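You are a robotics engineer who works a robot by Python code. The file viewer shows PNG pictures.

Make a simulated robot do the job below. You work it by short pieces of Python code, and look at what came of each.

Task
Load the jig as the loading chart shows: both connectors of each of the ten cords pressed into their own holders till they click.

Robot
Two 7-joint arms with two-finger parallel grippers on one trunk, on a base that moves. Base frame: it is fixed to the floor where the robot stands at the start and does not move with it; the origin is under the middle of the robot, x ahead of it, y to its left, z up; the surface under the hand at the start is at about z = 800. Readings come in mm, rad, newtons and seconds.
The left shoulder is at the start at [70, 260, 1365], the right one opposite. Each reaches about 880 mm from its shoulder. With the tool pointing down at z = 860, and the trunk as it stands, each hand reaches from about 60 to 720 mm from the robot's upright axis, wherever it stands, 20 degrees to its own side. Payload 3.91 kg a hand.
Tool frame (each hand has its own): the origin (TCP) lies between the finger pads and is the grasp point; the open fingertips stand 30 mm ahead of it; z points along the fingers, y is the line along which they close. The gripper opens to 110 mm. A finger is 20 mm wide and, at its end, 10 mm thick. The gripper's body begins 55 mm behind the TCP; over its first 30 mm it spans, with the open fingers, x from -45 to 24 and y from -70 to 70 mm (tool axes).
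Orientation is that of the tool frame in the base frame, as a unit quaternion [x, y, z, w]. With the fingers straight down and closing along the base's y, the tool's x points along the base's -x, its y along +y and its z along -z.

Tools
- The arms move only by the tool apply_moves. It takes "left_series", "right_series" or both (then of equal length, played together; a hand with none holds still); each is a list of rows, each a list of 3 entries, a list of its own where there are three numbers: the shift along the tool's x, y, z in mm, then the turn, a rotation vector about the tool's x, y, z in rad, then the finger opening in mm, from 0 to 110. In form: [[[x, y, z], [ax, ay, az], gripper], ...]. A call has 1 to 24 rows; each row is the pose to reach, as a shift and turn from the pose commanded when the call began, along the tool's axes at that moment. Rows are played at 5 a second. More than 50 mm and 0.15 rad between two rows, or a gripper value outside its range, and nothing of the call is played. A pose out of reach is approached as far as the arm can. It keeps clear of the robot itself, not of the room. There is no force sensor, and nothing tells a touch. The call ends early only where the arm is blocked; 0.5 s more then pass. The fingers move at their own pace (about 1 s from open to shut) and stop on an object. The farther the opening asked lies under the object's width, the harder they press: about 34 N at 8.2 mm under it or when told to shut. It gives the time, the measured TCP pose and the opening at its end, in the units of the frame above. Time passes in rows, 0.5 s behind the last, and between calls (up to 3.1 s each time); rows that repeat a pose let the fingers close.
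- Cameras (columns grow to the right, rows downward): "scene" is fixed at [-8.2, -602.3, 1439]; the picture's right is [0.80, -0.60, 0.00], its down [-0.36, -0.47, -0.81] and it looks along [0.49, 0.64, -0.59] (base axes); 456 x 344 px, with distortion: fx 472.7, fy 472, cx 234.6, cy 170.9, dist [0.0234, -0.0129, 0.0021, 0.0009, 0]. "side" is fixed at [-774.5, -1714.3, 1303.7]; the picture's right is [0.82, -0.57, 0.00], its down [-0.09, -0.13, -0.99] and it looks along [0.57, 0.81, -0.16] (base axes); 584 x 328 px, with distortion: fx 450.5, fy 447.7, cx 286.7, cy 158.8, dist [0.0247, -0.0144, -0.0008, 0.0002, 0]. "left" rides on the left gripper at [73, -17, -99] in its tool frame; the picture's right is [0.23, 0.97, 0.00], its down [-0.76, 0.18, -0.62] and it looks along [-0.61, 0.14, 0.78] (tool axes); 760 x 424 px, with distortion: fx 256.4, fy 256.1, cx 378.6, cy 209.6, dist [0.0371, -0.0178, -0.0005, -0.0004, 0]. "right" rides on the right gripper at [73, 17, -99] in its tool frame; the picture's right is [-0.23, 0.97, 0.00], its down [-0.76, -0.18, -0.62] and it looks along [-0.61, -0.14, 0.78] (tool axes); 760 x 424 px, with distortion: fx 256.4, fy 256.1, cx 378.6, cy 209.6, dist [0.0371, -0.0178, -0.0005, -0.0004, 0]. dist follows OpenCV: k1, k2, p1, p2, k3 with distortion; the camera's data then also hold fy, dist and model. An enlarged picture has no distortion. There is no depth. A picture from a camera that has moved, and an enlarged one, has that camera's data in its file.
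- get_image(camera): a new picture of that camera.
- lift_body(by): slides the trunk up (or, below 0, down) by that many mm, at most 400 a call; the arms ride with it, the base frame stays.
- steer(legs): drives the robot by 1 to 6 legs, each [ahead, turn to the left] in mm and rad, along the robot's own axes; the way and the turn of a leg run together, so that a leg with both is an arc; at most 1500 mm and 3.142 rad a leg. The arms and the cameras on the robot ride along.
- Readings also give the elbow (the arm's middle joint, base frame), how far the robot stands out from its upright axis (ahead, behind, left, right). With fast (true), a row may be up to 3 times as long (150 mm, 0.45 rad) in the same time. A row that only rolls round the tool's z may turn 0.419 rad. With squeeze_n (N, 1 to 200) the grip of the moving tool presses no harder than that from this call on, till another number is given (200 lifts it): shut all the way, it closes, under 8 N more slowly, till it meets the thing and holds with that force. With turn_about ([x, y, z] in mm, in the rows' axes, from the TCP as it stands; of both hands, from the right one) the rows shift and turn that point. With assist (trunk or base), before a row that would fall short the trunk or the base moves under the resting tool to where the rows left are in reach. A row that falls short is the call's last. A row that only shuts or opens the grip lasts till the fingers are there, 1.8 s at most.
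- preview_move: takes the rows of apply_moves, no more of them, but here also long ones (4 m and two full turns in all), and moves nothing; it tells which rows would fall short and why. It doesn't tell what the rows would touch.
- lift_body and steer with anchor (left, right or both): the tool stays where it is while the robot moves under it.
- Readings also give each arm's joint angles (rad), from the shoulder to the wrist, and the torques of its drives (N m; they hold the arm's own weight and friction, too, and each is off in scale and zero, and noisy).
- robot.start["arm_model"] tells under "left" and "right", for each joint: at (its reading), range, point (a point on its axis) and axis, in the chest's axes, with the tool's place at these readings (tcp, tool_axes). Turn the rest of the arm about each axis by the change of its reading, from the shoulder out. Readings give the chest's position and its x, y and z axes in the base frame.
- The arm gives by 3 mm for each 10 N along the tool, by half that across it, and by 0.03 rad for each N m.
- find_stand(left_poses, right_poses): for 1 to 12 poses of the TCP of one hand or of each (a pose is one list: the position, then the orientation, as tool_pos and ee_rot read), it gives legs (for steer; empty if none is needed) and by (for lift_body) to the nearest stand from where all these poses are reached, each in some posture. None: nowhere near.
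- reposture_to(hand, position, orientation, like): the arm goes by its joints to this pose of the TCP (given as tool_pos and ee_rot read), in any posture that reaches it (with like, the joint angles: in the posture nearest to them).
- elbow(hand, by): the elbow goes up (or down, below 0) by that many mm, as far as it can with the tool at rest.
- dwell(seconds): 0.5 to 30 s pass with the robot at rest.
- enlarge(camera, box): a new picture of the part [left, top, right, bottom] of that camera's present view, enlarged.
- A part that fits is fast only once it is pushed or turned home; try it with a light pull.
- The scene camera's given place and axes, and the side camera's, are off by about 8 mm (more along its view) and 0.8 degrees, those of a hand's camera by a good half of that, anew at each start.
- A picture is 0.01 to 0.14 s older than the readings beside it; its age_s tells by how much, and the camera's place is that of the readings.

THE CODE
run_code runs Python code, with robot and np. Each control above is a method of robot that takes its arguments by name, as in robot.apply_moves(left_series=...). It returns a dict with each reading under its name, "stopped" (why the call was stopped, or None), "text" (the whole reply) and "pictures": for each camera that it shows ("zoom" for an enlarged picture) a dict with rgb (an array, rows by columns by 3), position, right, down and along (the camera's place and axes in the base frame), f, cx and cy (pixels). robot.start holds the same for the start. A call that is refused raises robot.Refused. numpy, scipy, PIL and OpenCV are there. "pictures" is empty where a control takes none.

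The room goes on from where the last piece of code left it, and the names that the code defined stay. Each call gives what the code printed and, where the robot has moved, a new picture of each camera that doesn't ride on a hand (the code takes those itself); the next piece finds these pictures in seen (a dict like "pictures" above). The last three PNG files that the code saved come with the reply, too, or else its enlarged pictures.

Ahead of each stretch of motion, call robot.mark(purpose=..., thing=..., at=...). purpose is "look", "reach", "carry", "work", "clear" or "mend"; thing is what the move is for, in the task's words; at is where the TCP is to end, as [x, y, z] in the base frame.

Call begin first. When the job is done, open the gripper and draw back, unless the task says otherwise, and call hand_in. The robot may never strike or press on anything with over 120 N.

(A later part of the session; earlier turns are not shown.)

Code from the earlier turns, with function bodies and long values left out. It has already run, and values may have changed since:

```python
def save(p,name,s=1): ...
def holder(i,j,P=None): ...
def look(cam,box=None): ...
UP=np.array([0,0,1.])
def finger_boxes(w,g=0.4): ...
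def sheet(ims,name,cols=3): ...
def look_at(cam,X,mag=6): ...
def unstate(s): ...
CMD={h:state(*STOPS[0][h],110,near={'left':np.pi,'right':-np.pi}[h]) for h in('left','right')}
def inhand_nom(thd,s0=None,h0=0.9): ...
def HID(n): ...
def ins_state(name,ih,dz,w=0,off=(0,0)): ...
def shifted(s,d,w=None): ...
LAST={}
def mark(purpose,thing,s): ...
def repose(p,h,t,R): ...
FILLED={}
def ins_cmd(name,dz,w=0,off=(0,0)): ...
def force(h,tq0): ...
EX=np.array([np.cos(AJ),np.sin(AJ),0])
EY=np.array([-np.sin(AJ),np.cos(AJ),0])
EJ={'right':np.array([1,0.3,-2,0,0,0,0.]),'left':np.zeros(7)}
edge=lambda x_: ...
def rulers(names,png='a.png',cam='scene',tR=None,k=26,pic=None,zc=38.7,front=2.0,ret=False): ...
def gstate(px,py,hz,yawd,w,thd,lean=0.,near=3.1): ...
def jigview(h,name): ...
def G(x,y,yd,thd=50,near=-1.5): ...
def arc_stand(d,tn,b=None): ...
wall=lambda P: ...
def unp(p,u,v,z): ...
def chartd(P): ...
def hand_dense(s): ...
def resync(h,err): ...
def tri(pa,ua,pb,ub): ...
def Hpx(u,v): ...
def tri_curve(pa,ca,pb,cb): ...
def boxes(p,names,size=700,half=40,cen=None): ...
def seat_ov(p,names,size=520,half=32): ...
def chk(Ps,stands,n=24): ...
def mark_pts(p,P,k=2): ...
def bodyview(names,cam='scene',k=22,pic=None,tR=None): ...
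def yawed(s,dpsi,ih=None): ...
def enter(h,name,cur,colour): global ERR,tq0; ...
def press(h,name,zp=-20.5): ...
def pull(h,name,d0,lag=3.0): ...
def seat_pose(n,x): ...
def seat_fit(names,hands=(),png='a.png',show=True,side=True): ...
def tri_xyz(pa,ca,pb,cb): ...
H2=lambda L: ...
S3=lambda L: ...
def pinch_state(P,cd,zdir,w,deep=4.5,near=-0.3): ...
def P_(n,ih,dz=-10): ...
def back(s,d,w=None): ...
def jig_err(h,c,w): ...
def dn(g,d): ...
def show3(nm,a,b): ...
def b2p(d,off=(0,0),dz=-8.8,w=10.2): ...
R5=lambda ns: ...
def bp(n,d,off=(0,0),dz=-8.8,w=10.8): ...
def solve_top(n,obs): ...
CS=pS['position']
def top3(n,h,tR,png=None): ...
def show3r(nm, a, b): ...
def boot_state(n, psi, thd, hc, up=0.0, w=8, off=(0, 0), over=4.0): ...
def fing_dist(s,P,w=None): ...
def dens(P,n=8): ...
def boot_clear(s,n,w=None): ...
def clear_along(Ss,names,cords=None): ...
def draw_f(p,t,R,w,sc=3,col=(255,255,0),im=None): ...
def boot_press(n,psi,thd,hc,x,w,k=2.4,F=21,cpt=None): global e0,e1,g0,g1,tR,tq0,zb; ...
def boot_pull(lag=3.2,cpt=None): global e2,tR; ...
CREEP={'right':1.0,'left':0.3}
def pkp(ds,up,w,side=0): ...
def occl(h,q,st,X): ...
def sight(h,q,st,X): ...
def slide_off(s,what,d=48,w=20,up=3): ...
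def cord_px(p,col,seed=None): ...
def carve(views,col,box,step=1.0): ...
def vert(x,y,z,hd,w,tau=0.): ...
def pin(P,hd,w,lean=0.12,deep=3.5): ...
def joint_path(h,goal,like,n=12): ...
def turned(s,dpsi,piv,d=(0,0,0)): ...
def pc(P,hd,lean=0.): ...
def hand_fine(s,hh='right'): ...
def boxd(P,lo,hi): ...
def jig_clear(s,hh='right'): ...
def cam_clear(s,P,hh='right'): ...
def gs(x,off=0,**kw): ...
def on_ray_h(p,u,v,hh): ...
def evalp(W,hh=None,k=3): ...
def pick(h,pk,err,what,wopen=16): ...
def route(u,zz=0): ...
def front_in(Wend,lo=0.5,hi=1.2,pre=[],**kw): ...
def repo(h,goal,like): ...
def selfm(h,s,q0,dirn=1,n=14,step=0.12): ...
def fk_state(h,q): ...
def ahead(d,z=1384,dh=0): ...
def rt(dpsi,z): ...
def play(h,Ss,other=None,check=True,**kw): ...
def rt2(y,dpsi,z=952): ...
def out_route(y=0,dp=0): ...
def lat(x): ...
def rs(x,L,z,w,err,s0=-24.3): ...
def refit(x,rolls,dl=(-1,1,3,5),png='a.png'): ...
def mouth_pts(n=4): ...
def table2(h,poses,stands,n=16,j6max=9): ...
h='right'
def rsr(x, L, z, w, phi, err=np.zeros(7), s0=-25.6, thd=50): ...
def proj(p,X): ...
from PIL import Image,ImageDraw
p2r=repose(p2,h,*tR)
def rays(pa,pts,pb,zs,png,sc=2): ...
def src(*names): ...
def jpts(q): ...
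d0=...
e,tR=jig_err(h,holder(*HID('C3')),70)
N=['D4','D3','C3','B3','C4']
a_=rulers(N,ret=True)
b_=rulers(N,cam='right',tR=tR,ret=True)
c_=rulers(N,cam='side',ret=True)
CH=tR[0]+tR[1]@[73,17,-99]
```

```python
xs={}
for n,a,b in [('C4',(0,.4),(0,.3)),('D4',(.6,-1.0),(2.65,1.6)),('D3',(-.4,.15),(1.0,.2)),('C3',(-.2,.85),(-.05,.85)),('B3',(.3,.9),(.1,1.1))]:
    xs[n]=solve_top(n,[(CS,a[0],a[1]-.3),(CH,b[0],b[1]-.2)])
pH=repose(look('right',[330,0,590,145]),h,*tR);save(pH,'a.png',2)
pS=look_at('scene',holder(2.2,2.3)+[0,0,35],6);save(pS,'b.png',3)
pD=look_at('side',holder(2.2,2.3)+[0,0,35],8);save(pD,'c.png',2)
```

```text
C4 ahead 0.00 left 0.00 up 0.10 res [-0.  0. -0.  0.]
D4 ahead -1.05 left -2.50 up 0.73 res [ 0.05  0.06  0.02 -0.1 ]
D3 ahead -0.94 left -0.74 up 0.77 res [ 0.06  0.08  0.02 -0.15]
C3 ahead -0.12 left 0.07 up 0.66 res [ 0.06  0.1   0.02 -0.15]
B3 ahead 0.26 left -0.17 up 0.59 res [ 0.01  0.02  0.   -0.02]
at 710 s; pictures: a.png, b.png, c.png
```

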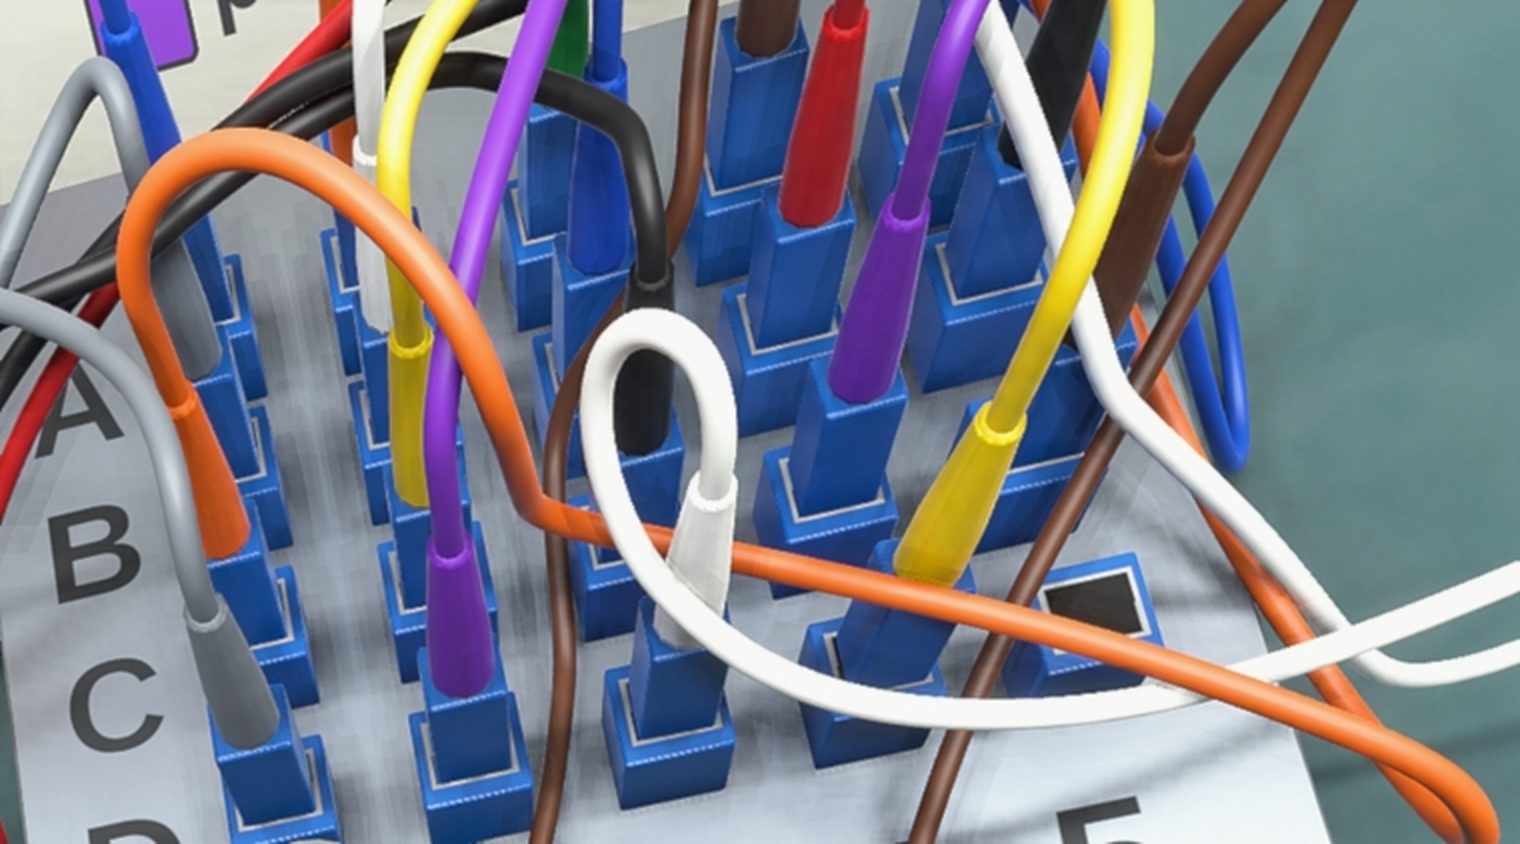

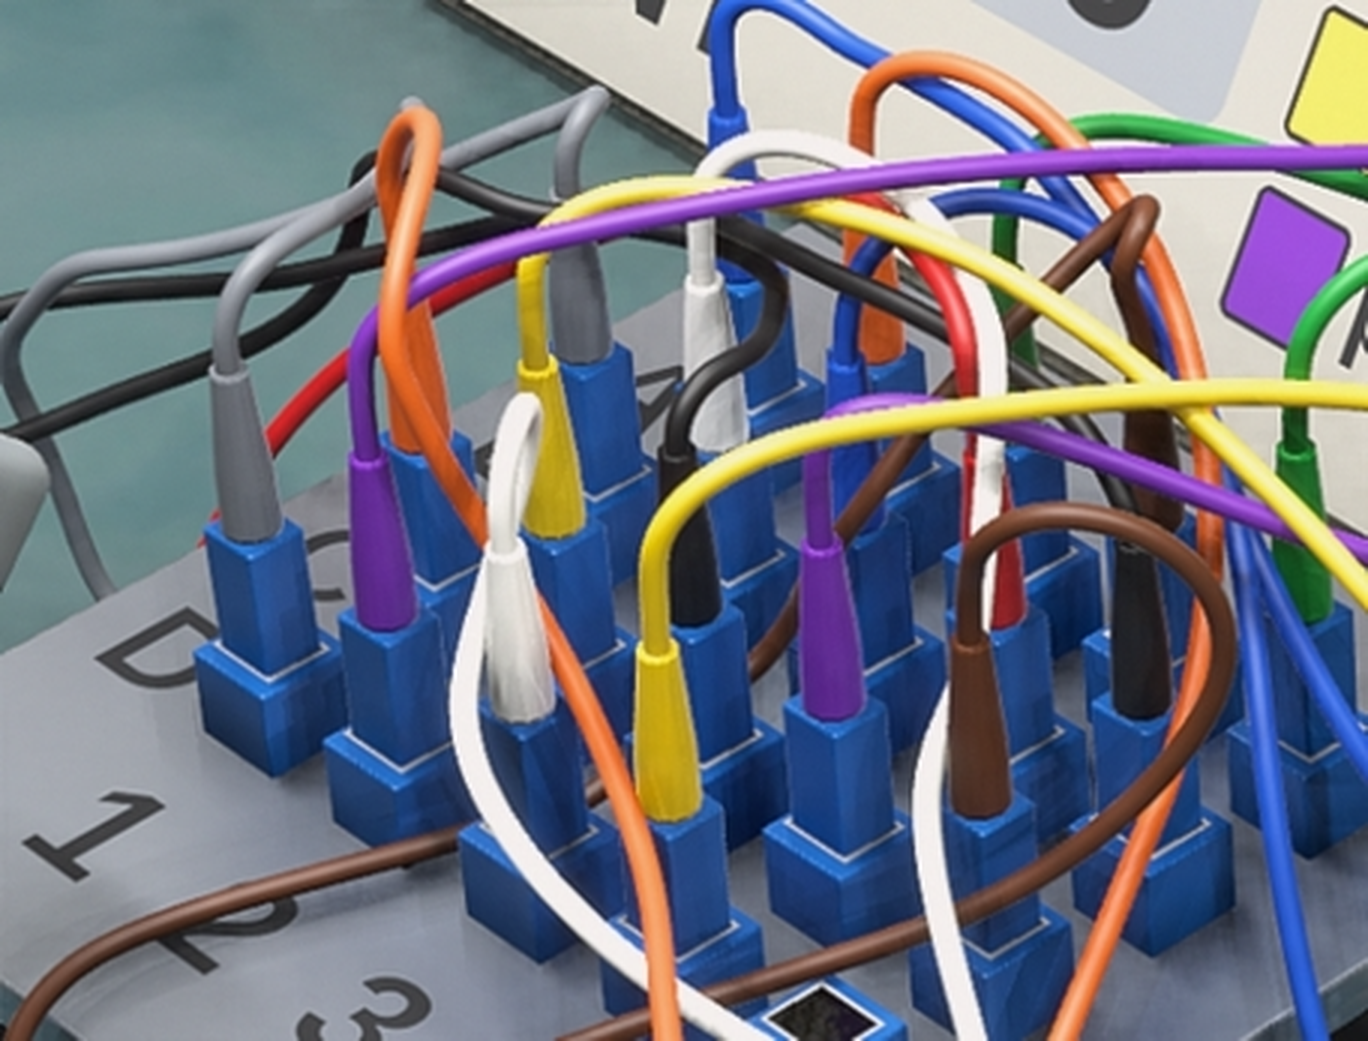

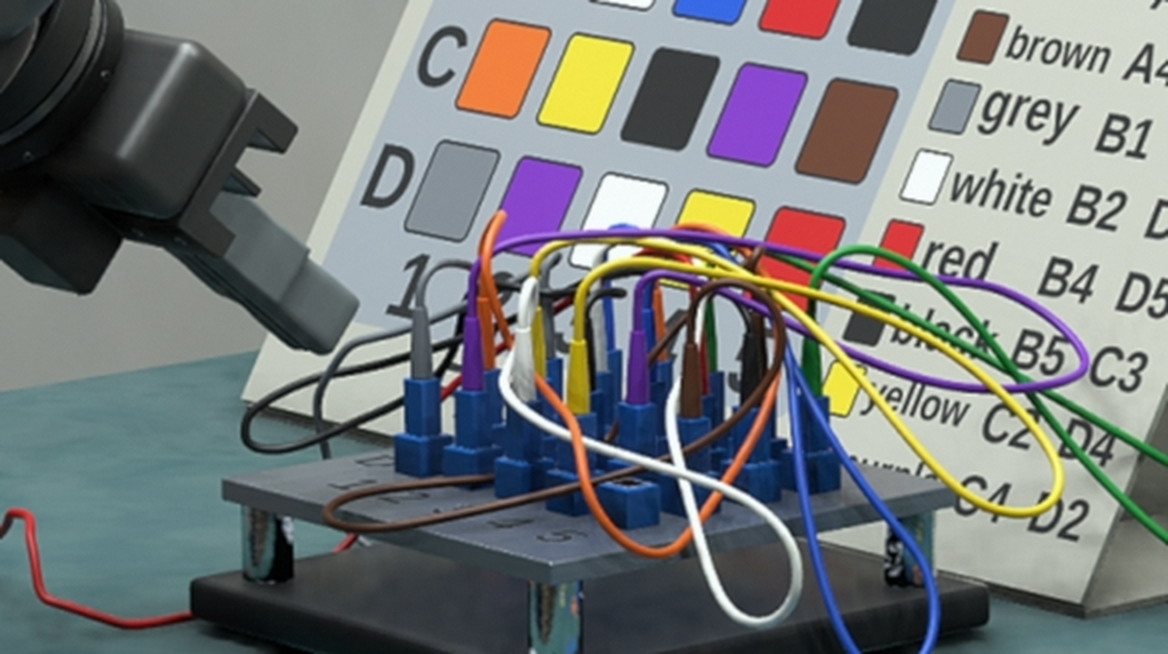

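```python
CO={}
CO['white']=show3r('white',[(714,480),(718,410),(690,345),(645,325),(605,365),(600,450),(625,535),(680,610),(760,670),(870,707),(1000,715),(1150,700)],[(505,545),(510,490),(528,440),(527,405),(505,420),(497,500),(478,600),(463,690),(475,780),(530,865),(620,955),(750,1040)])
CO['orange']=show3r('orange',[(178,400),(140,310),(135,230),(185,160),(260,145),(350,195),(440,290),(495,400),(535,505),(640,538),(760,562),(900,592),(1050,630),(1200,680)],[(410,300),(395,200),(400,130),(420,115),(425,160),(405,240),(395,330),(430,440),(480,520),(545,610),(600,730),(645,860),(660,970),(665,1040)])
CO['pD2']=show3r('purpleD2',[(448,540),(440,450),(445,360),(470,260),(500,160),(545,20)],[(367,450),(365,350),(400,300),(500,250),(650,215),(850,178),(1100,158),(1360,155)])
CO['yC2']=show3r('yellowC2',[(408,340),(398,240),(395,150),(420,70),(465,5)],[(537,360),(532,270),(560,220),(640,190),(760,195),(900,240),(1050,315),(1200,420)])
CO['yD4']=show3r('yellowD4',[(1002,420),(1040,340),(1085,250),(1120,150),(1135,30)],[(657,650),(655,550),(700,480),(800,435),(950,410),(1150,395),(1360,392)])
CO['kC3']=show3r('blackC3',[(650,280),(650,210),(625,130),(560,90),(480,70),(400,85),(300,135),(200,195)],[(678,450),(685,400),(730,360),(770,320),(765,265),(700,230),(560,215),(450,180),(370,160)])
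CO['pC4']=show3r('purpleC4',[(908,210),(925,130),(945,55),(975,5)],[(820,545),(820,450),(850,408),(920,410),(1050,445),(1280,515)])
CO['brown']=show3r('brown',[(700,10),(690,130),(675,230),(610,320),(565,400),(555,500),(562,620),(550,780)],[(1140,210),(1020,320),(900,450),(830,560),(760,670),(600,790),(450,840),(250,890)])
src('finger_boxes','hand_fine','dens','boxd');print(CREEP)
```

```text
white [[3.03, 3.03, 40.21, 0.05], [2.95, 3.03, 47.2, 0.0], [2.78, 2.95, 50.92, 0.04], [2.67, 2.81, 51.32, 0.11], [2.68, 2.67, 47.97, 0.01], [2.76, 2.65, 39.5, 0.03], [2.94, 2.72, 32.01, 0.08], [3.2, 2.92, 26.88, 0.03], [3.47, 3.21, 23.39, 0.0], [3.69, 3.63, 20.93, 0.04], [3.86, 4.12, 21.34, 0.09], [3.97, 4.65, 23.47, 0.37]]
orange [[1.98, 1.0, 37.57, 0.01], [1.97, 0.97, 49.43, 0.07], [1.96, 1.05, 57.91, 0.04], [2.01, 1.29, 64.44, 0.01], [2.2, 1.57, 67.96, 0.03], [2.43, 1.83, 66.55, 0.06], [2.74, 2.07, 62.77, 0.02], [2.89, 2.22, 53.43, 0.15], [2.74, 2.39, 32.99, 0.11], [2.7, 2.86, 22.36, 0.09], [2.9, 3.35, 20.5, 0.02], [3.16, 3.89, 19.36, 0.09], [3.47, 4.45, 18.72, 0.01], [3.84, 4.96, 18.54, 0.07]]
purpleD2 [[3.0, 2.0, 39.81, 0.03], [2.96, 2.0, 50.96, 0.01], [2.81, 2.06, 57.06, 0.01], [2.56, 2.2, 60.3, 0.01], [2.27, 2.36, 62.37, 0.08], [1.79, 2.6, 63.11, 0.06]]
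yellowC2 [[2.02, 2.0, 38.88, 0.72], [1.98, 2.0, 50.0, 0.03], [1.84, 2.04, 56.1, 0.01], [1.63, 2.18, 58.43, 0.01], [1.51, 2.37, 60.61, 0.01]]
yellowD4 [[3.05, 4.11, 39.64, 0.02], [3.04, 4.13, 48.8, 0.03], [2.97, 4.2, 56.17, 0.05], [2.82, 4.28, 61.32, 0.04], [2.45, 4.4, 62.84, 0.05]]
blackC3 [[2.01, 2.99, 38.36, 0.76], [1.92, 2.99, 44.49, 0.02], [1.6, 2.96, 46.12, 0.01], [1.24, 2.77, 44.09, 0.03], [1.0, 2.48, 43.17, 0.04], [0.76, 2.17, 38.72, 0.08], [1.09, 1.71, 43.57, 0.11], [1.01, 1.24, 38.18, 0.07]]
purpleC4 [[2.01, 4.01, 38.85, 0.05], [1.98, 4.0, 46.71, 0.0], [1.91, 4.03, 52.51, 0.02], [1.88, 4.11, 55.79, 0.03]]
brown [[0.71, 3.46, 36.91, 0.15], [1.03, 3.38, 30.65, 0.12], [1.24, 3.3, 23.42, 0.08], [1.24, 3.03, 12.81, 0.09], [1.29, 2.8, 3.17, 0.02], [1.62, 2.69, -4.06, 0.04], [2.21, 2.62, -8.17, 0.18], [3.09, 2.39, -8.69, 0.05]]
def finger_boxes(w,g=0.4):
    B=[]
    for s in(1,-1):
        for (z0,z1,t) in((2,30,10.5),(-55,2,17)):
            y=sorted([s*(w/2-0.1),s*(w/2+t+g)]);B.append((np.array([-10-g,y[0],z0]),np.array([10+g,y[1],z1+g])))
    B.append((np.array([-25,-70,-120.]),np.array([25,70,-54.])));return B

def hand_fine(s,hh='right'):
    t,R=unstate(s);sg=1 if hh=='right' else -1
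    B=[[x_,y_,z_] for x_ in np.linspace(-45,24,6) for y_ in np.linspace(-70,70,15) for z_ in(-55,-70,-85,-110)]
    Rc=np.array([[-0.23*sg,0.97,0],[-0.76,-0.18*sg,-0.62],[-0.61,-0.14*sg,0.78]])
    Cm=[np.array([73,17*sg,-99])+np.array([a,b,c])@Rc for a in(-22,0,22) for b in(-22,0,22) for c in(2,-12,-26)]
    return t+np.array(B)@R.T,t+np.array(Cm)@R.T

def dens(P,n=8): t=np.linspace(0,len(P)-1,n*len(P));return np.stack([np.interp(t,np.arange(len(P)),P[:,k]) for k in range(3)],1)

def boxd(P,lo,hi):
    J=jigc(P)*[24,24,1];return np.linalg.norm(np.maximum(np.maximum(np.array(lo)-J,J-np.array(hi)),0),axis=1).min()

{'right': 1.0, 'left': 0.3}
at 710 s; pictures: none, as the robot has not moved
```

```python
IHn=inhand_nom(50,-26.3,0.5);EJ[h]=np.array([0.2,0.4,0.,-0.002,-0.005,0.004,0])
def front(name,x,bk=0,up=0,w=14):
    s=ins_state(name,IHn,-10.4+x[2]+up,w,(0.38*(x@EX)-bk,0.38*(x@EY)));return s-EJ[h]
g=front('D4',xs['D4']);print(g)
W=[np.array([296,65,888,0.13,0.873,0,14]),front('D4',xs['D4'],42,-1.0),front('D4',xs['D4'],26,-1.2)]
Ss=evalp(W+[g],k=1)
def fpts(s,w=None,g=0.0):
    t,R=unstate(s);return t,R,finger_boxes(s[6] if w is None else w,g)[:4]
def pen(s,P,w=None,r=1.5):
    t,R,B=fpts(s,w);Q=(dens(P)-t)@R
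    return min((np.linalg.norm(np.maximum(np.maximum(lo-Q,Q-hi),0),axis=1)+np.minimum(np.maximum(lo-Q,Q-hi).max(1),0)).min() for lo,hi in B)-r
for s_ in Ss: print(s_[:3],{k:round(pen(s_,CO[k]),1) for k in('white','orange')})
```

```text
[343.96  31.88 867.58   0.13   0.88  -0.    14.  ]
6 ok q3 max -2.16 j5 min 0.82 j6 min -1.23 j2 min 0.83 end [ 0.8   1.   -2.16  1.77  0.82 -1.05 -1.54]
[[ 0.77  0.83 -2.21  1.89  1.42 -1.23 -2.08]
 [ 0.75  0.89 -2.22  1.88  1.31 -1.17 -1.96]
 [ 0.74  0.94 -2.23  1.83  1.17 -1.1  -1.8 ]
 [ 0.77  0.98 -2.2   1.79  0.98 -1.07 -1.65]
 [ 0.8   0.99 -2.18  1.78  0.87 -1.06 -1.57]
 [ 0.8   1.   -2.16  1.77  0.82 -1.05 -1.54]]
dq [0.04 0.06 0.03 0.05 0.19 0.07 0.16] chart 165 jig [[66, 63, 86], [152, 111, 196]]
[299.42  85.95 893.55] {'white': np.float64(37.2), 'orange': np.float64(37.2)}
[297.87  60.71 884.58] {'white': np.float64(25.7), 'orange': np.float64(39.0)}
[303.46  31.61 869.28] {'white': np.float64(13.7), 'orange': np.float64(18.3)}
[324.66  29.37 866.72] {'white': np.float64(0.2), 'orange': np.float64(0.5)}
[337.97  31.1  867.3 ] {'white': np.float64(-6.1), 'orange': np.float64(-5.8)}
[343.96  31.88 867.58] {'white': np.float64(-6.7), 'orange': np.float64(-6.3)}
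at 710 s; pictures: scene, side
```

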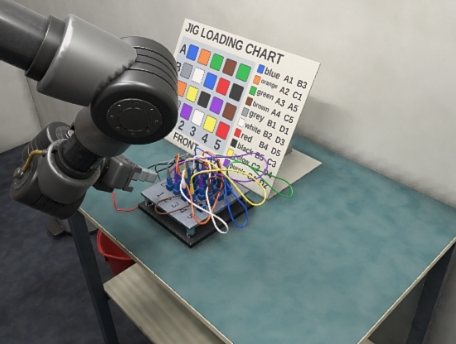

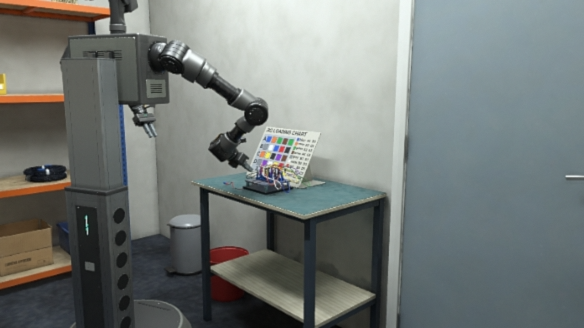

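```python
def jp(r,c,hh_): return holder(0,0)+(holder(1,0)-holder(0,0))*r+(holder(0,1)-holder(0,0))*(c-1)+hh_*UP
def show3x(nm,pa,A,pb,B):
    global pH,pS
    o=(pH,pS);pH,pS=pa,pb
    try: return show3r(nm,np.array(A)*2,np.array(B)*3)
    finally: pH,pS=o
S3=lambda L:np.array(L)/3.
CO['pD2']=show3x('purpleD2',p2r,[(435,262),(440,220),(452,170),(470,110),(487,50),(500,2)],pS,S3([(367,450),(365,350),(400,300),(500,250),(650,215),(850,178),(1100,158),(1360,155)]))
CO['yC2']=show3x('yellowC2',p2r,[(420,187),(420,140),(435,105),(470,70),(520,35),(580,8),(650,3),(720,10),(758,25)],pS,S3([(537,360),(532,270),(560,220),(640,190),(760,195),(900,240),(1050,315),(1200,420),(1290,520),(1360,610)]))
CO['wB2']=show3x('whiteB2',p2r,[(406,115),(408,70),(435,35),(490,20),(550,30),(595,65),(620,115),(640,170),(665,205),(720,235)],pS,S3([(705,280),(700,190),(740,150),(800,140),(880,170),(950,230),(990,330),(990,450),(985,600),(935,720),(925,820),(950,980)]))
CO['rB4']=show3x('redB4',p2r,[(565,85),(572,55),(545,40),(490,42),(440,60),(415,75)],pS,S3([(990,460),(965,350),(945,275),(880,205),(800,195),(700,200)]))
CO['kB5']=show3x('blackB5',p2r,[(650,45),(620,37),(560,48),(480,72),(420,88),(370,110)],pS,S3([(1135,540),(1110,460),(1030,380),(920,315),(800,255),(700,225),(560,225)]))
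```

```text
purpleD2 [[3.01, 2.03, 42.92, 0.08], [2.75, 2.12, 58.79, 0.05], [2.29, 2.32, 62.01, 0.01], [1.69, 2.62, 62.53, 0.14], [1.04, 2.93, 62.11, 0.04], [0.45, 3.19, 60.22, 0.02]]
yellowC2 [[2.03, 2.02, 39.94, 0.31], [1.79, 2.08, 57.28, 0.02], [1.47, 2.3, 59.33, 0.1], [1.17, 2.73, 60.09, 0.01], [0.74, 3.39, 54.29, 0.04], [0.22, 4.28, 41.95, 0.67], [0.42, 5.01, 43.83, 0.11], [0.54, 5.86, 37.32, 0.13], [0.87, 6.17, 38.35, 4.14]]
whiteB2 [[1.03, 2.02, 38.43, 0.53], [0.85, 2.11, 54.27, 0.04], [0.51, 2.48, 55.04, 0.06], [0.6, 3.06, 58.75, 0.74], [0.77, 3.7, 54.59, 0.01], [1.12, 4.19, 46.8, 0.03], [1.51, 4.55, 32.88, 0.0], [2.09, 4.8, 21.84, 0.0], [2.45, 5.22, 8.86, 0.09], [3.02, 5.68, 12.23, 4.61]]
redB4 [[1.04, 3.98, 35.99, 1.78], [1.01, 3.93, 49.97, 0.02], [0.85, 3.64, 53.67, 0.04], [0.86, 3.01, 58.66, 0.06], [0.77, 2.49, 52.64, 0.03], [0.8, 2.19, 49.28, 0.04]]
blackB5 [[0.96, 4.86, 44.26, 0.02], [1.02, 4.39, 53.54, 0.61], [0.85, 3.85, 48.38, 0.14], [0.95, 2.92, 49.42, 0.04], [0.86, 2.24, 44.65, 0.04], [0.88, 1.59, 39.73, 0.02]]
at 710 s; pictures: none, as the robot has not moved
```

```python
def rigid(n):
    H=holder(*HID(n));P=[]
    for z in np.arange(0,38.8,2.15):
        if z<=16.6: P+=[H+a*3.65*EX+b*4.5*EY+z*UP for a in(-1,0,1) for b in(-1,0,1)]
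        else: r=3.5-1.3*(z-16.5)/22.2;P+=[H+r*(np.cos(a)*EX+np.sin(a)*EY)+z*UP for a in np.arange(0,6.28,.785)]
    return np.array(P)
def sd_boxes(Q,B): return np.min([np.linalg.norm(np.maximum(np.maximum(lo-Q,Q-hi),0),axis=1)+np.minimum(np.maximum(lo-Q,Q-hi).max(1),0) for lo,hi in B],0)
def rate(n,psi,thd,hc,w=8,over=4.,skip=(),down=2.5):
    s=boot_state(n,psi,thd,hc-down,0.7,w,over=over);t,R=unstate(s)
    B=[];
    for sg in(1,-1):
        for z0,z1,th in((-70,30,10.5),(-70,2,17)):
            y=sorted([sg*1.7,sg*(w/2+th)]);B.append((np.array([-10,y[0],z0]),np.array([10,y[1],z1])))
    rg={m:sd_boxes((rigid(m)-t)@R,B).min() for m in FILLED if m!=n and np.abs(np.subtract(HID(m),HID(n))).max()<=2}
    cd={}
    for k,P in CO.items():
        P=dens(P);P=P[np.hypot(*(P-holder(*HID(n)))[:,:2].T)>2.5]
        if k in skip: continue
        cd[k]=sd_boxes((P-t)@R,B).min()-1.5
    m=min(rg,key=rg.get);return (m,round(rg[m],1)),{k:round(v,1) for k,v in cd.items() if v<1}
for n in('D4','D3'):
    for psi in(-0.2,0.13,0.5):
        for thd in(35,45,55):
            print(n,psi,thd,*rate(n,psi,thd,32))
```

```text
D4 -0.2 35 ('D3', np.float64(5.4)) {'white': np.float64(0.6), 'yD4': np.float64(-1.1)}
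D4 -0.2 45 ('D3', np.float64(5.3)) {'white': np.float64(0.4), 'yD4': np.float64(-0.6)}
D4 -0.2 55 ('D3', np.float64(5.1)) {'white': np.float64(0.3), 'orange': np.float64(-0.6), 'yD4': np.float64(-0.8)}
D4 0.13 35 ('D3', np.float64(6.8)) {'white': np.float64(-0.9), 'yD4': np.float64(-1.9)}
D4 0.13 45 ('D3', np.float64(6.8)) {'white': np.float64(-0.6), 'orange': np.float64(-0.3), 'yD4': np.float64(-1.2)}
D4 0.13 55 ('D3', np.float64(6.8)) {'white': np.float64(-0.2), 'orange': np.float64(-1.0), 'yD4': np.float64(-1.4)}
D4 0.5 35 ('D3', np.float64(6.7)) {'white': np.float64(-0.9), 'yD4': np.float64(-1.9)}
D4 0.5 45 ('D3', np.float64(6.8)) {'white': np.float64(-1.1), 'orange': np.float64(-0.3), 'yD4': np.float64(-1.8)}
D4 0.5 55 ('D3', np.float64(6.9)) {'white': np.float64(-0.4), 'orange': np.float64(-0.3), 'yD4': np.float64(-1.8)}
D3 -0.2 35 ('D2', np.float64(5.4)) {'white': np.float64(-4.3), 'orange': np.float64(-0.9)}
D3 -0.2 45 ('D2', np.float64(5.3)) {'white': np.float64(-3.9), 'orange': np.float64(-0.9)}
D3 -0.2 55 ('D2', np.float64(5.1)) {'white': np.float64(-4.7), 'orange': np.float64(-0.9)}
D3 0.13 35 ('D4', np.float64(6.8)) {'white': np.float64(-2.5), 'orange': np.float64(0.9)}
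D3 0.13 45 ('D4', np.float64(6.8)) {'white': np.float64(-3.9), 'orange': np.float64(0.8)}
D3 0.13 55 ('D4', np.float64(6.8)) {'white': np.float64(-3.3), 'orange': np.float64(0.5)}
D3 0.5 35 ('D4', np.float64(5.1)) {'white': np.float64(-1.7)}
D3 0.5 45 ('D4', np.float64(4.9)) {'white': np.float64(-2.4), 'orange': np.float64(0.6)}
D3 0.5 55 ('D4', np.float64(4.8)) {'white': np.float64(-3.0), 'orange': np.float64(-0.9)}
at 710 s; pictures: none, as the robot has not moved
```

```python
n='D4';x=xs[n];psi=0.2;hc=31.5;f=(hc+10)/49
tgt=boot_state(n,psi,45,hc,x[2],8.5,(f*(x@EX),f*(x@EY)));print(tgt)
pre=back(tgt-EJ[h],26)
W=[np.array([306,55,908,0.2,0.82,0,8.5]),pre]
Ss=evalp(W,k=1)
print([round(min(pen(s_,CO[k],w=18) for k in CO),1) for s_ in Ss])
mark('mend','yellow connector in D4',tgt)
play(h,Ss,squeeze_n=200)
e,tR=jig_err(h,holder(2,2.5),8.5)
pH2=repose(look('right',[250,0,590,190]),h,*tR);save(pH2,'a.png',2)
```

```text
[343.94  30.86 887.77   0.2    0.79   0.     8.5 ]
5 ok q3 max -2.15 j5 min 0.64 j6 min -1.22 j2 min 0.87 end [ 0.89  1.14 -2.15  1.97  0.64 -1.03 -1.54]
[[ 0.79  0.87 -2.2   1.92  1.31 -1.22 -2.02]
 [ 0.83  1.   -2.19  1.98  1.02 -1.14 -1.82]
 [ 0.87  1.09 -2.17  1.99  0.8  -1.08 -1.66]
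 [ 0.88  1.13 -2.16  1.97  0.68 -1.04 -1.57]
 [ 0.89  1.14 -2.15  1.97  0.64 -1.03 -1.54]]
dq [0.04 0.13 0.02 0.05 0.29 0.08 0.21] chart 199 jig [[108, 100, 129], [196, 152, 238]]
[np.float64(29.6), np.float64(29.5), np.float64(21.7), np.float64(16.6), np.float64(15.7)]
t=711.1 right tip [325.99  28.61 905.85] err [ 0.37  1.79 -0.21] [-0.0036, -0.0081, 0.0046] w 8.7 q [ 0.83  1.16 -2.05  1.98  0.59 -1.02 -1.55] chest 1403.8
jig fit [75] 0.24 err [-0.15  0.89 -0.5 ] [-0.0039, -0.0073, 0.005]
at 711 s; pictures: scene, side, a.png
```

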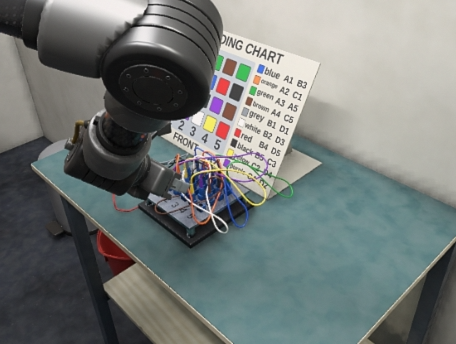

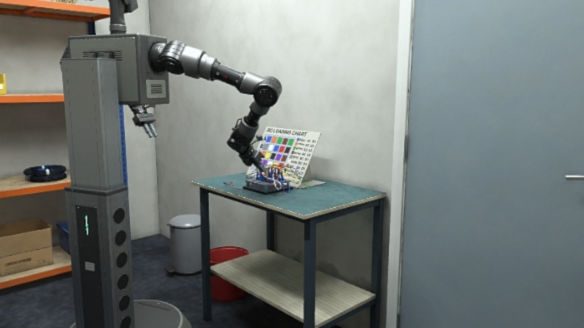

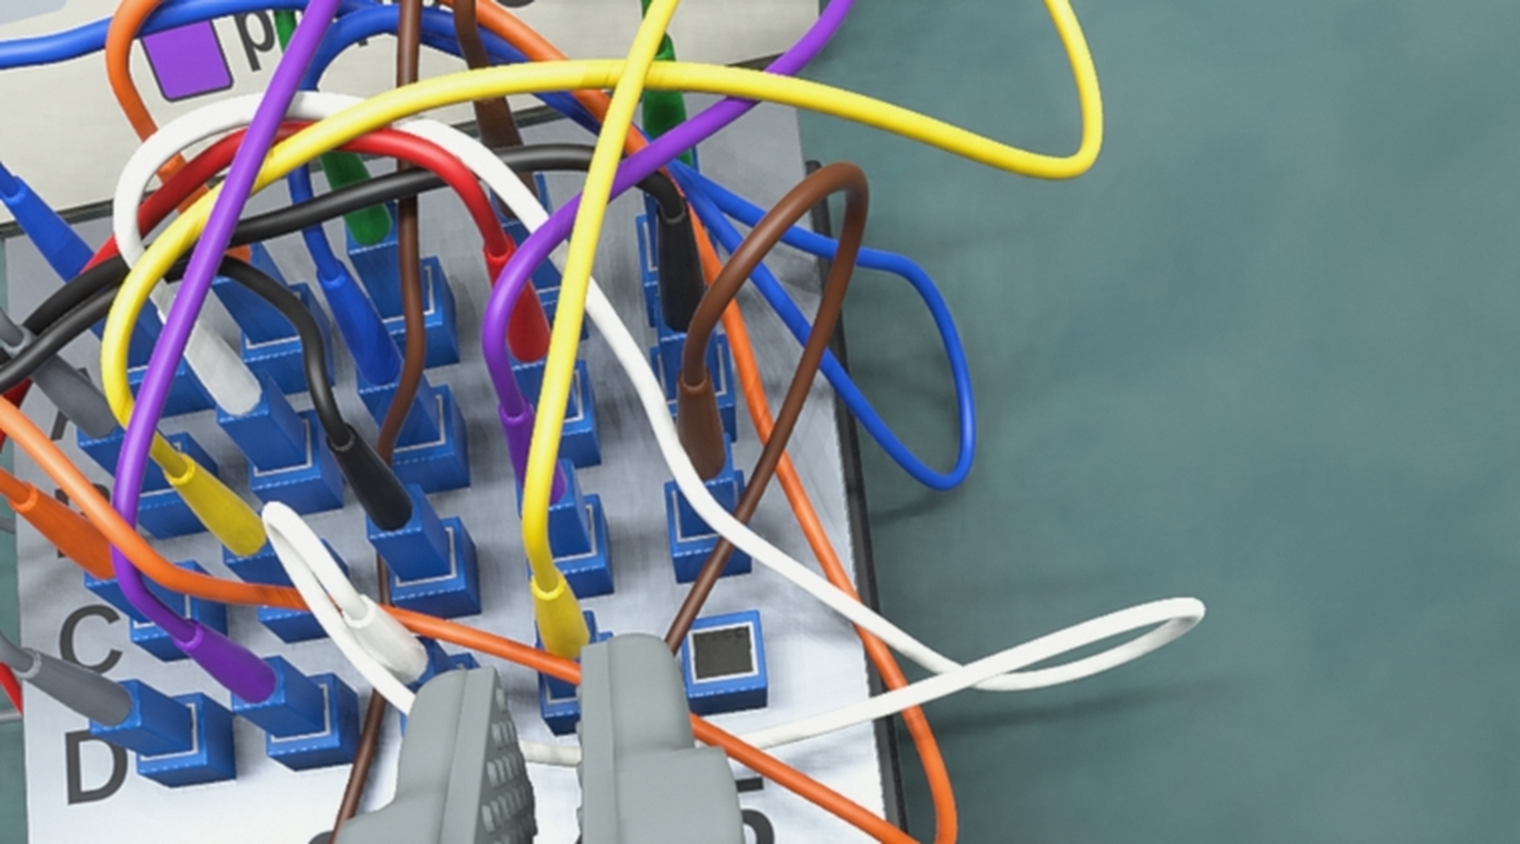

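```python
RA=['A1','A2','A3','A4','A5','B1','B2','B3','B4','B5','C1','C2','C3','C4','C5','D1','D2','D3','D4']
rulers(RA,'b.png',cam='right',tR=tR);CH2=tR[0]+tR[1]@[73,17,-99]
cpt=holder(2,2.5)
t_=tgt-e;d=np.linalg.norm(CMD[h][:3]-t_[:3])
play(h,[back(t_,d*u) for u in(.6,.22,0,0)]+[shifted(t_,0,0)],check=False,squeeze_n=200)
g0=CMD[h].copy();tq0=np.array(LAST[h+'_joint torques'])
e0,tR=jig_err(h,cpt,5.5);dv=(g0+e0-tgt)[:3];print('tool off',dv)
save(look('right',[330,90,450,200]),'a.png')
rulers(['D4'],'c.png')
```

```text
t=713.1 right tip [344.75  32.83 887.11] err [ 0.66  2.86 -1.16] [0.003, -0.0105, 0.0094] w 3.6 q [ 0.84  1.13 -2.02  1.88  0.48 -0.96 -1.45] chest 1403.8
jig fit [70] 0.27 err [-0.43  1.46 -0.66] [0.0038, -0.01, 0.0102]
tool off [-0.28  0.57 -0.15]
at 713 s; pictures: scene, side, b.png, a.png, c.png
```

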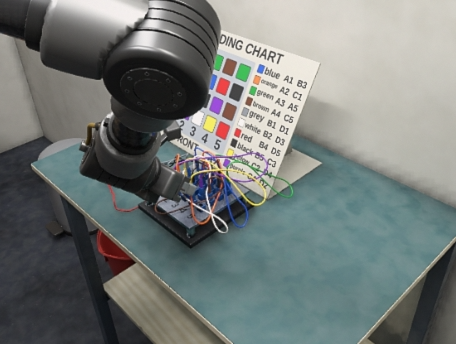

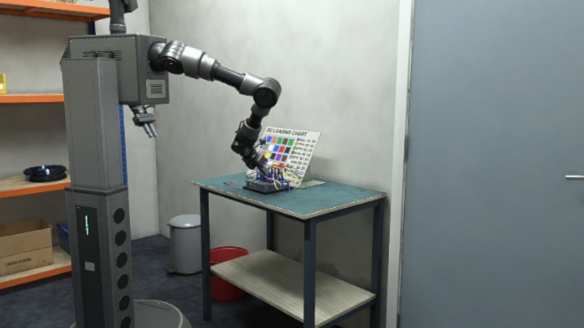

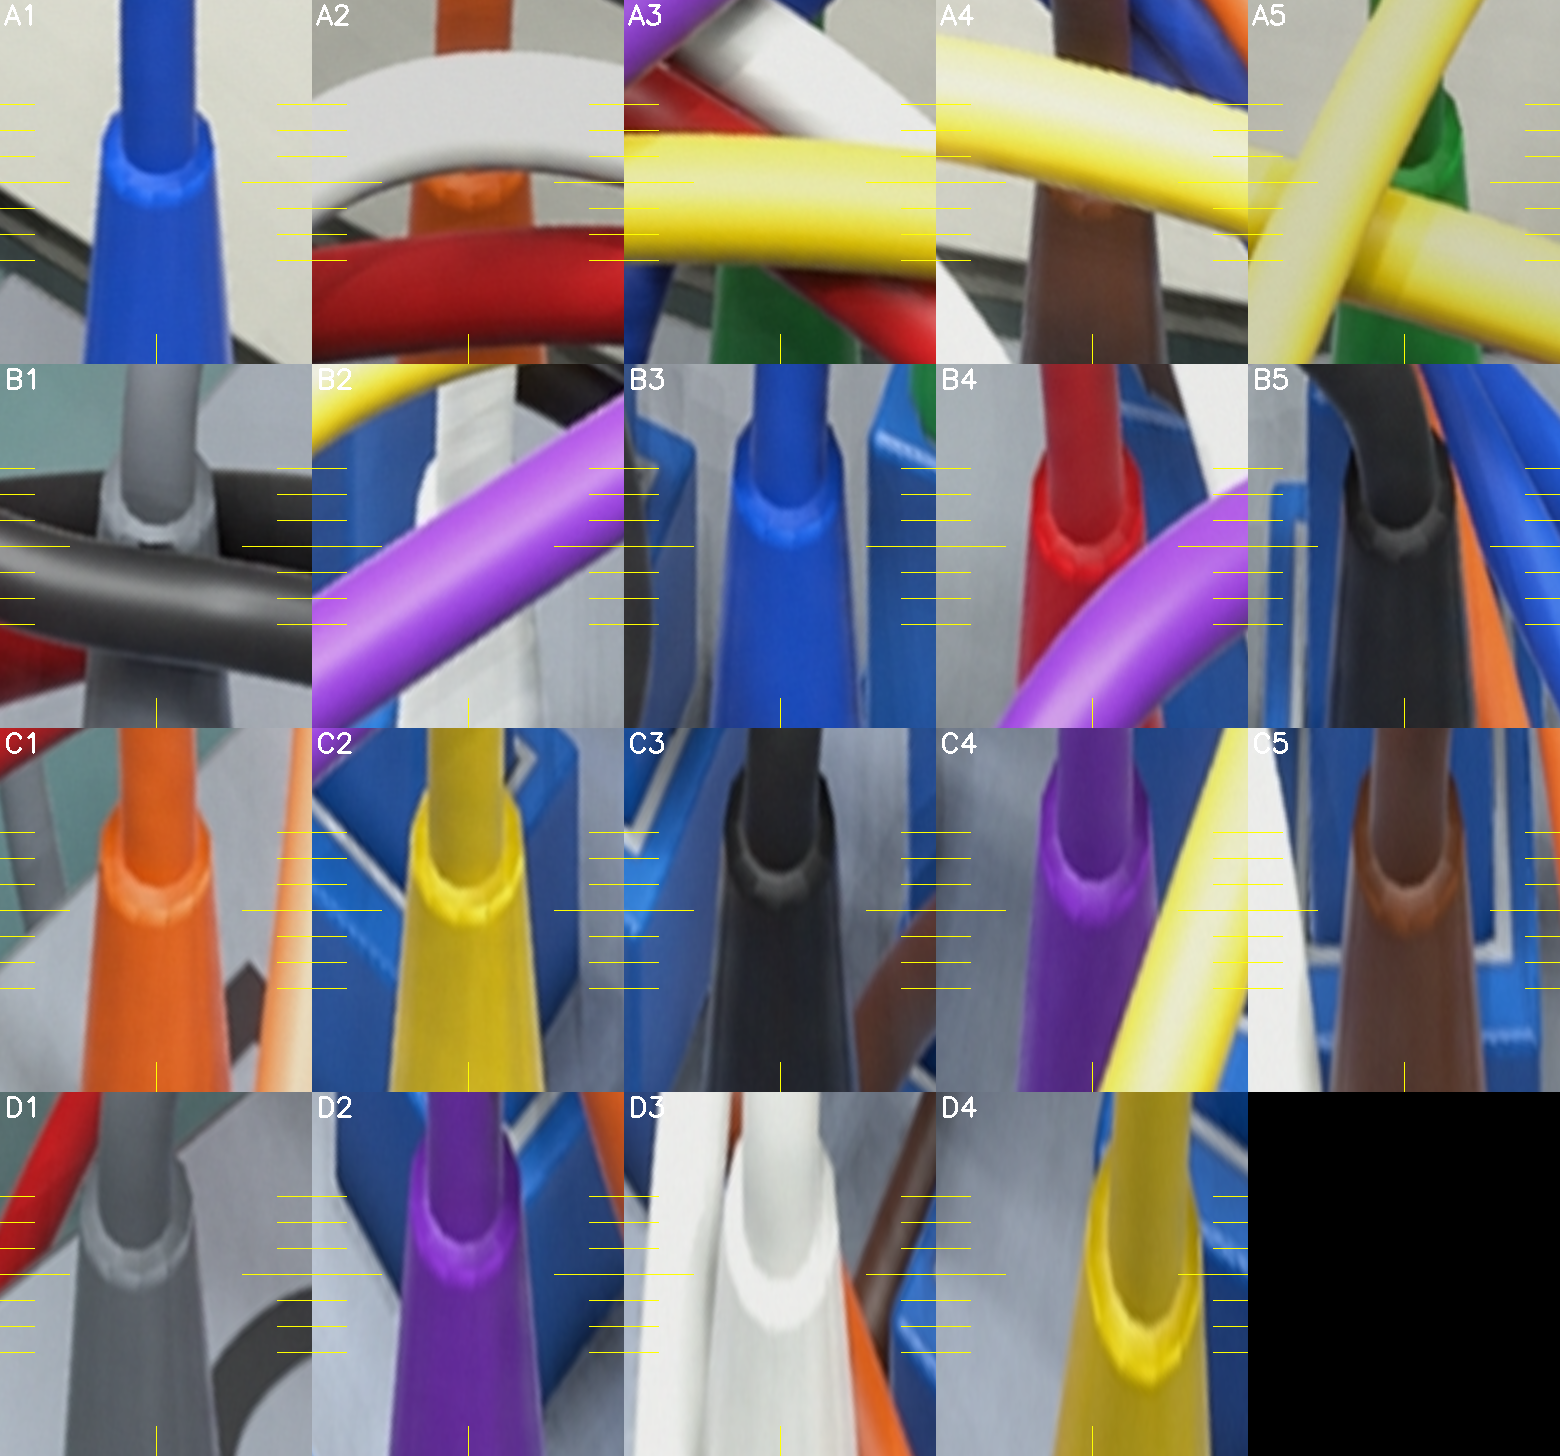

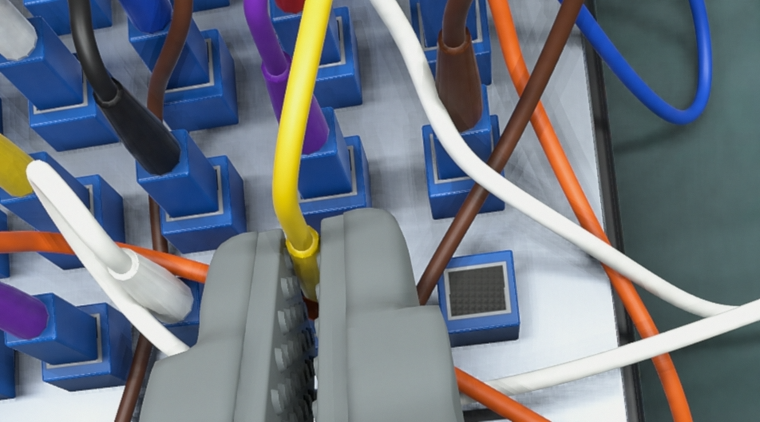

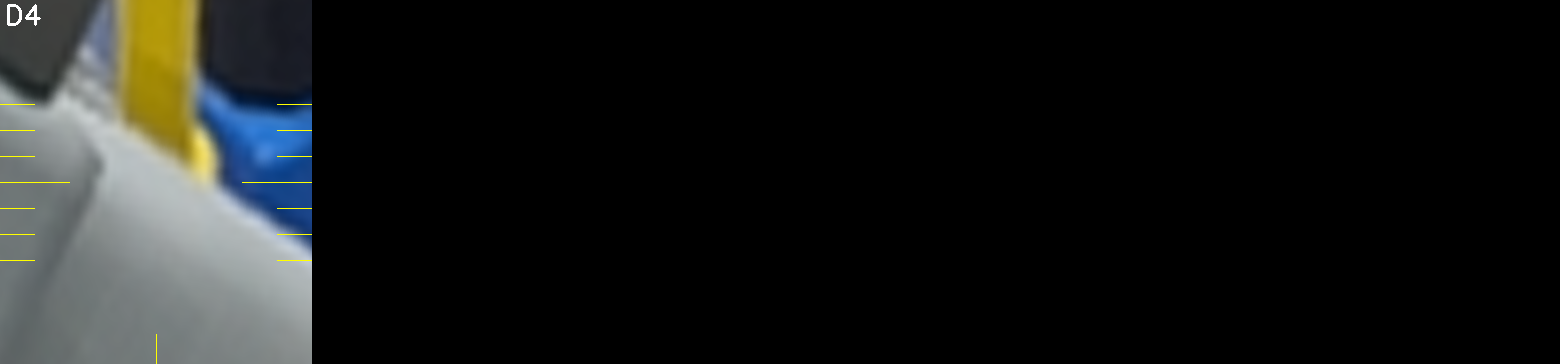

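```python
t,R=unstate(g0);y=R[:,1];xx=np.r_[x[:2],0]*f;c=xx-y*(xx@y)+y*((xx+dv)@y);print(c)
g1=shifted(g0,-c)
pa=look('right',[360,130,400,170])
mark('work','yellow connector in D4',g1)
play(h,[shifted(g0,-c*.6),g1,dn(g1,-1.8),dn(g1,-3.3),dn(g1,-3.3)],check=False);print('force',force(h,tq0))
e1,tR=jig_err(h,cpt,5.5);m=CMD[h][:3]+e1[:3]-g0[:3]-e0[:3];print('moved',m,'wanted',-c)
pb=look('right',[360,130,400,170])
sheet([pa['rgb'],pb['rgb']],'a.png')
Image.fromarray(bodyview(['D4','C4'])).save('b.png')
```

```text
[-0.74 -1.61 -0.  ]
t=714.2 right tip [344.78  32.41 887.7 ] err [-0.05  0.83 -3.88] [-0.0011, -0.0128, 0.0079] w 3.6 q [ 0.84  1.13 -2.02  1.89  0.48 -0.97 -1.44] chest 1403.7
force [ 1.02 -0.33  6.06]
jig fit [70] 0.29 err [-1.03 -0.26 -3.89] [-0.0006, -0.0128, 0.0089]
moved [ 0.14 -0.11  0.07] wanted [0.74 1.61 0.  ]
at 714 s; pictures: scene, side, a.png, b.png
```

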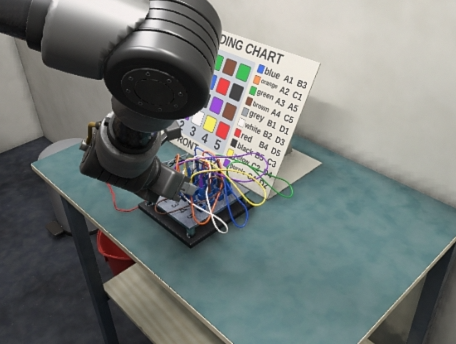

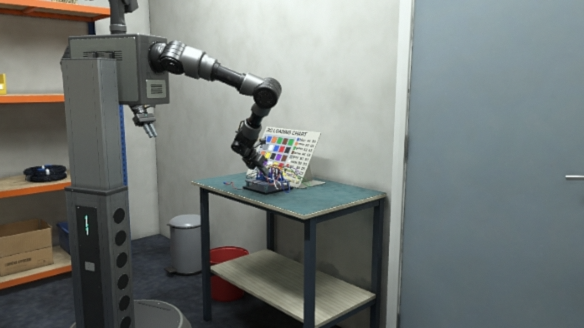

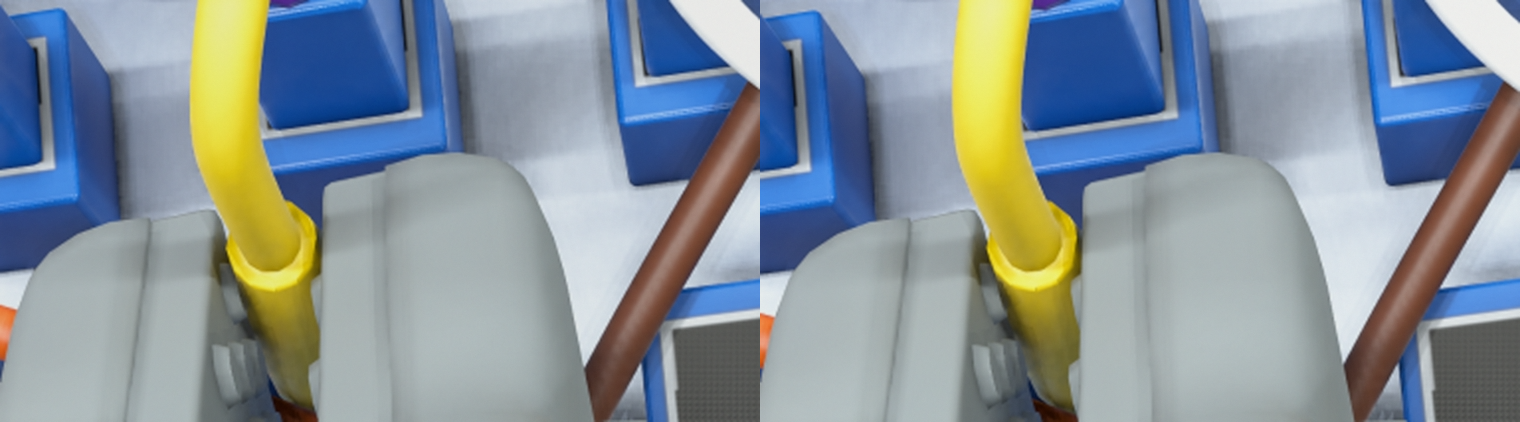

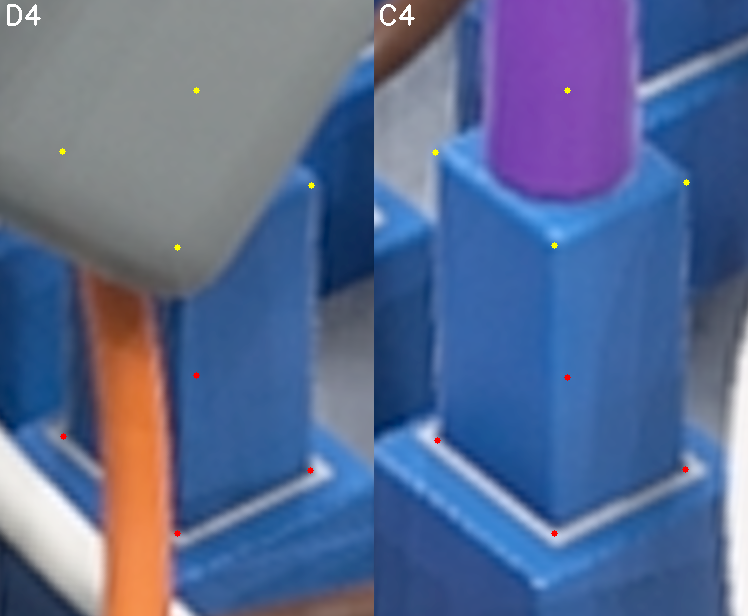

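```python
g1=shifted(g0,-c+[0.2,1.7,0])
play(h,[dn(g1,-3.8),dn(g1,-4.6),dn(g1,-4.6)],check=False);print('force',force(h,tq0))
e1,tR=jig_err(h,cpt,5.5);m=CMD[h][:3]+e1[:3]-g0[:3]-e0[:3];print('moved',m,'wanted',-c)
pb=look('right',[360,130,400,170])
sheet([pa['rgb'],pb['rgb']],'a.png')
Image.fromarray(bodyview(['D4','C4'])).save('b.png')
```

```text
t=715.0 right tip [345.33  33.07 889.42] err [ 0.3  -0.21 -3.46] [-0.0051, -0.0137, 0.0052] w 3.6 q [ 0.84  1.13 -2.01  1.89  0.46 -0.98 -1.44] chest 1403.8
force [-0.37  0.86 10.85]
jig fit [66] 0.27 err [-0.28 -0.96 -3.43] [-0.0037, -0.0135, 0.0062]
moved [1.08 0.89 1.83] wanted [0.74 1.61 0.  ]
at 715 s; pictures: scene, side, a.png, b.png
```

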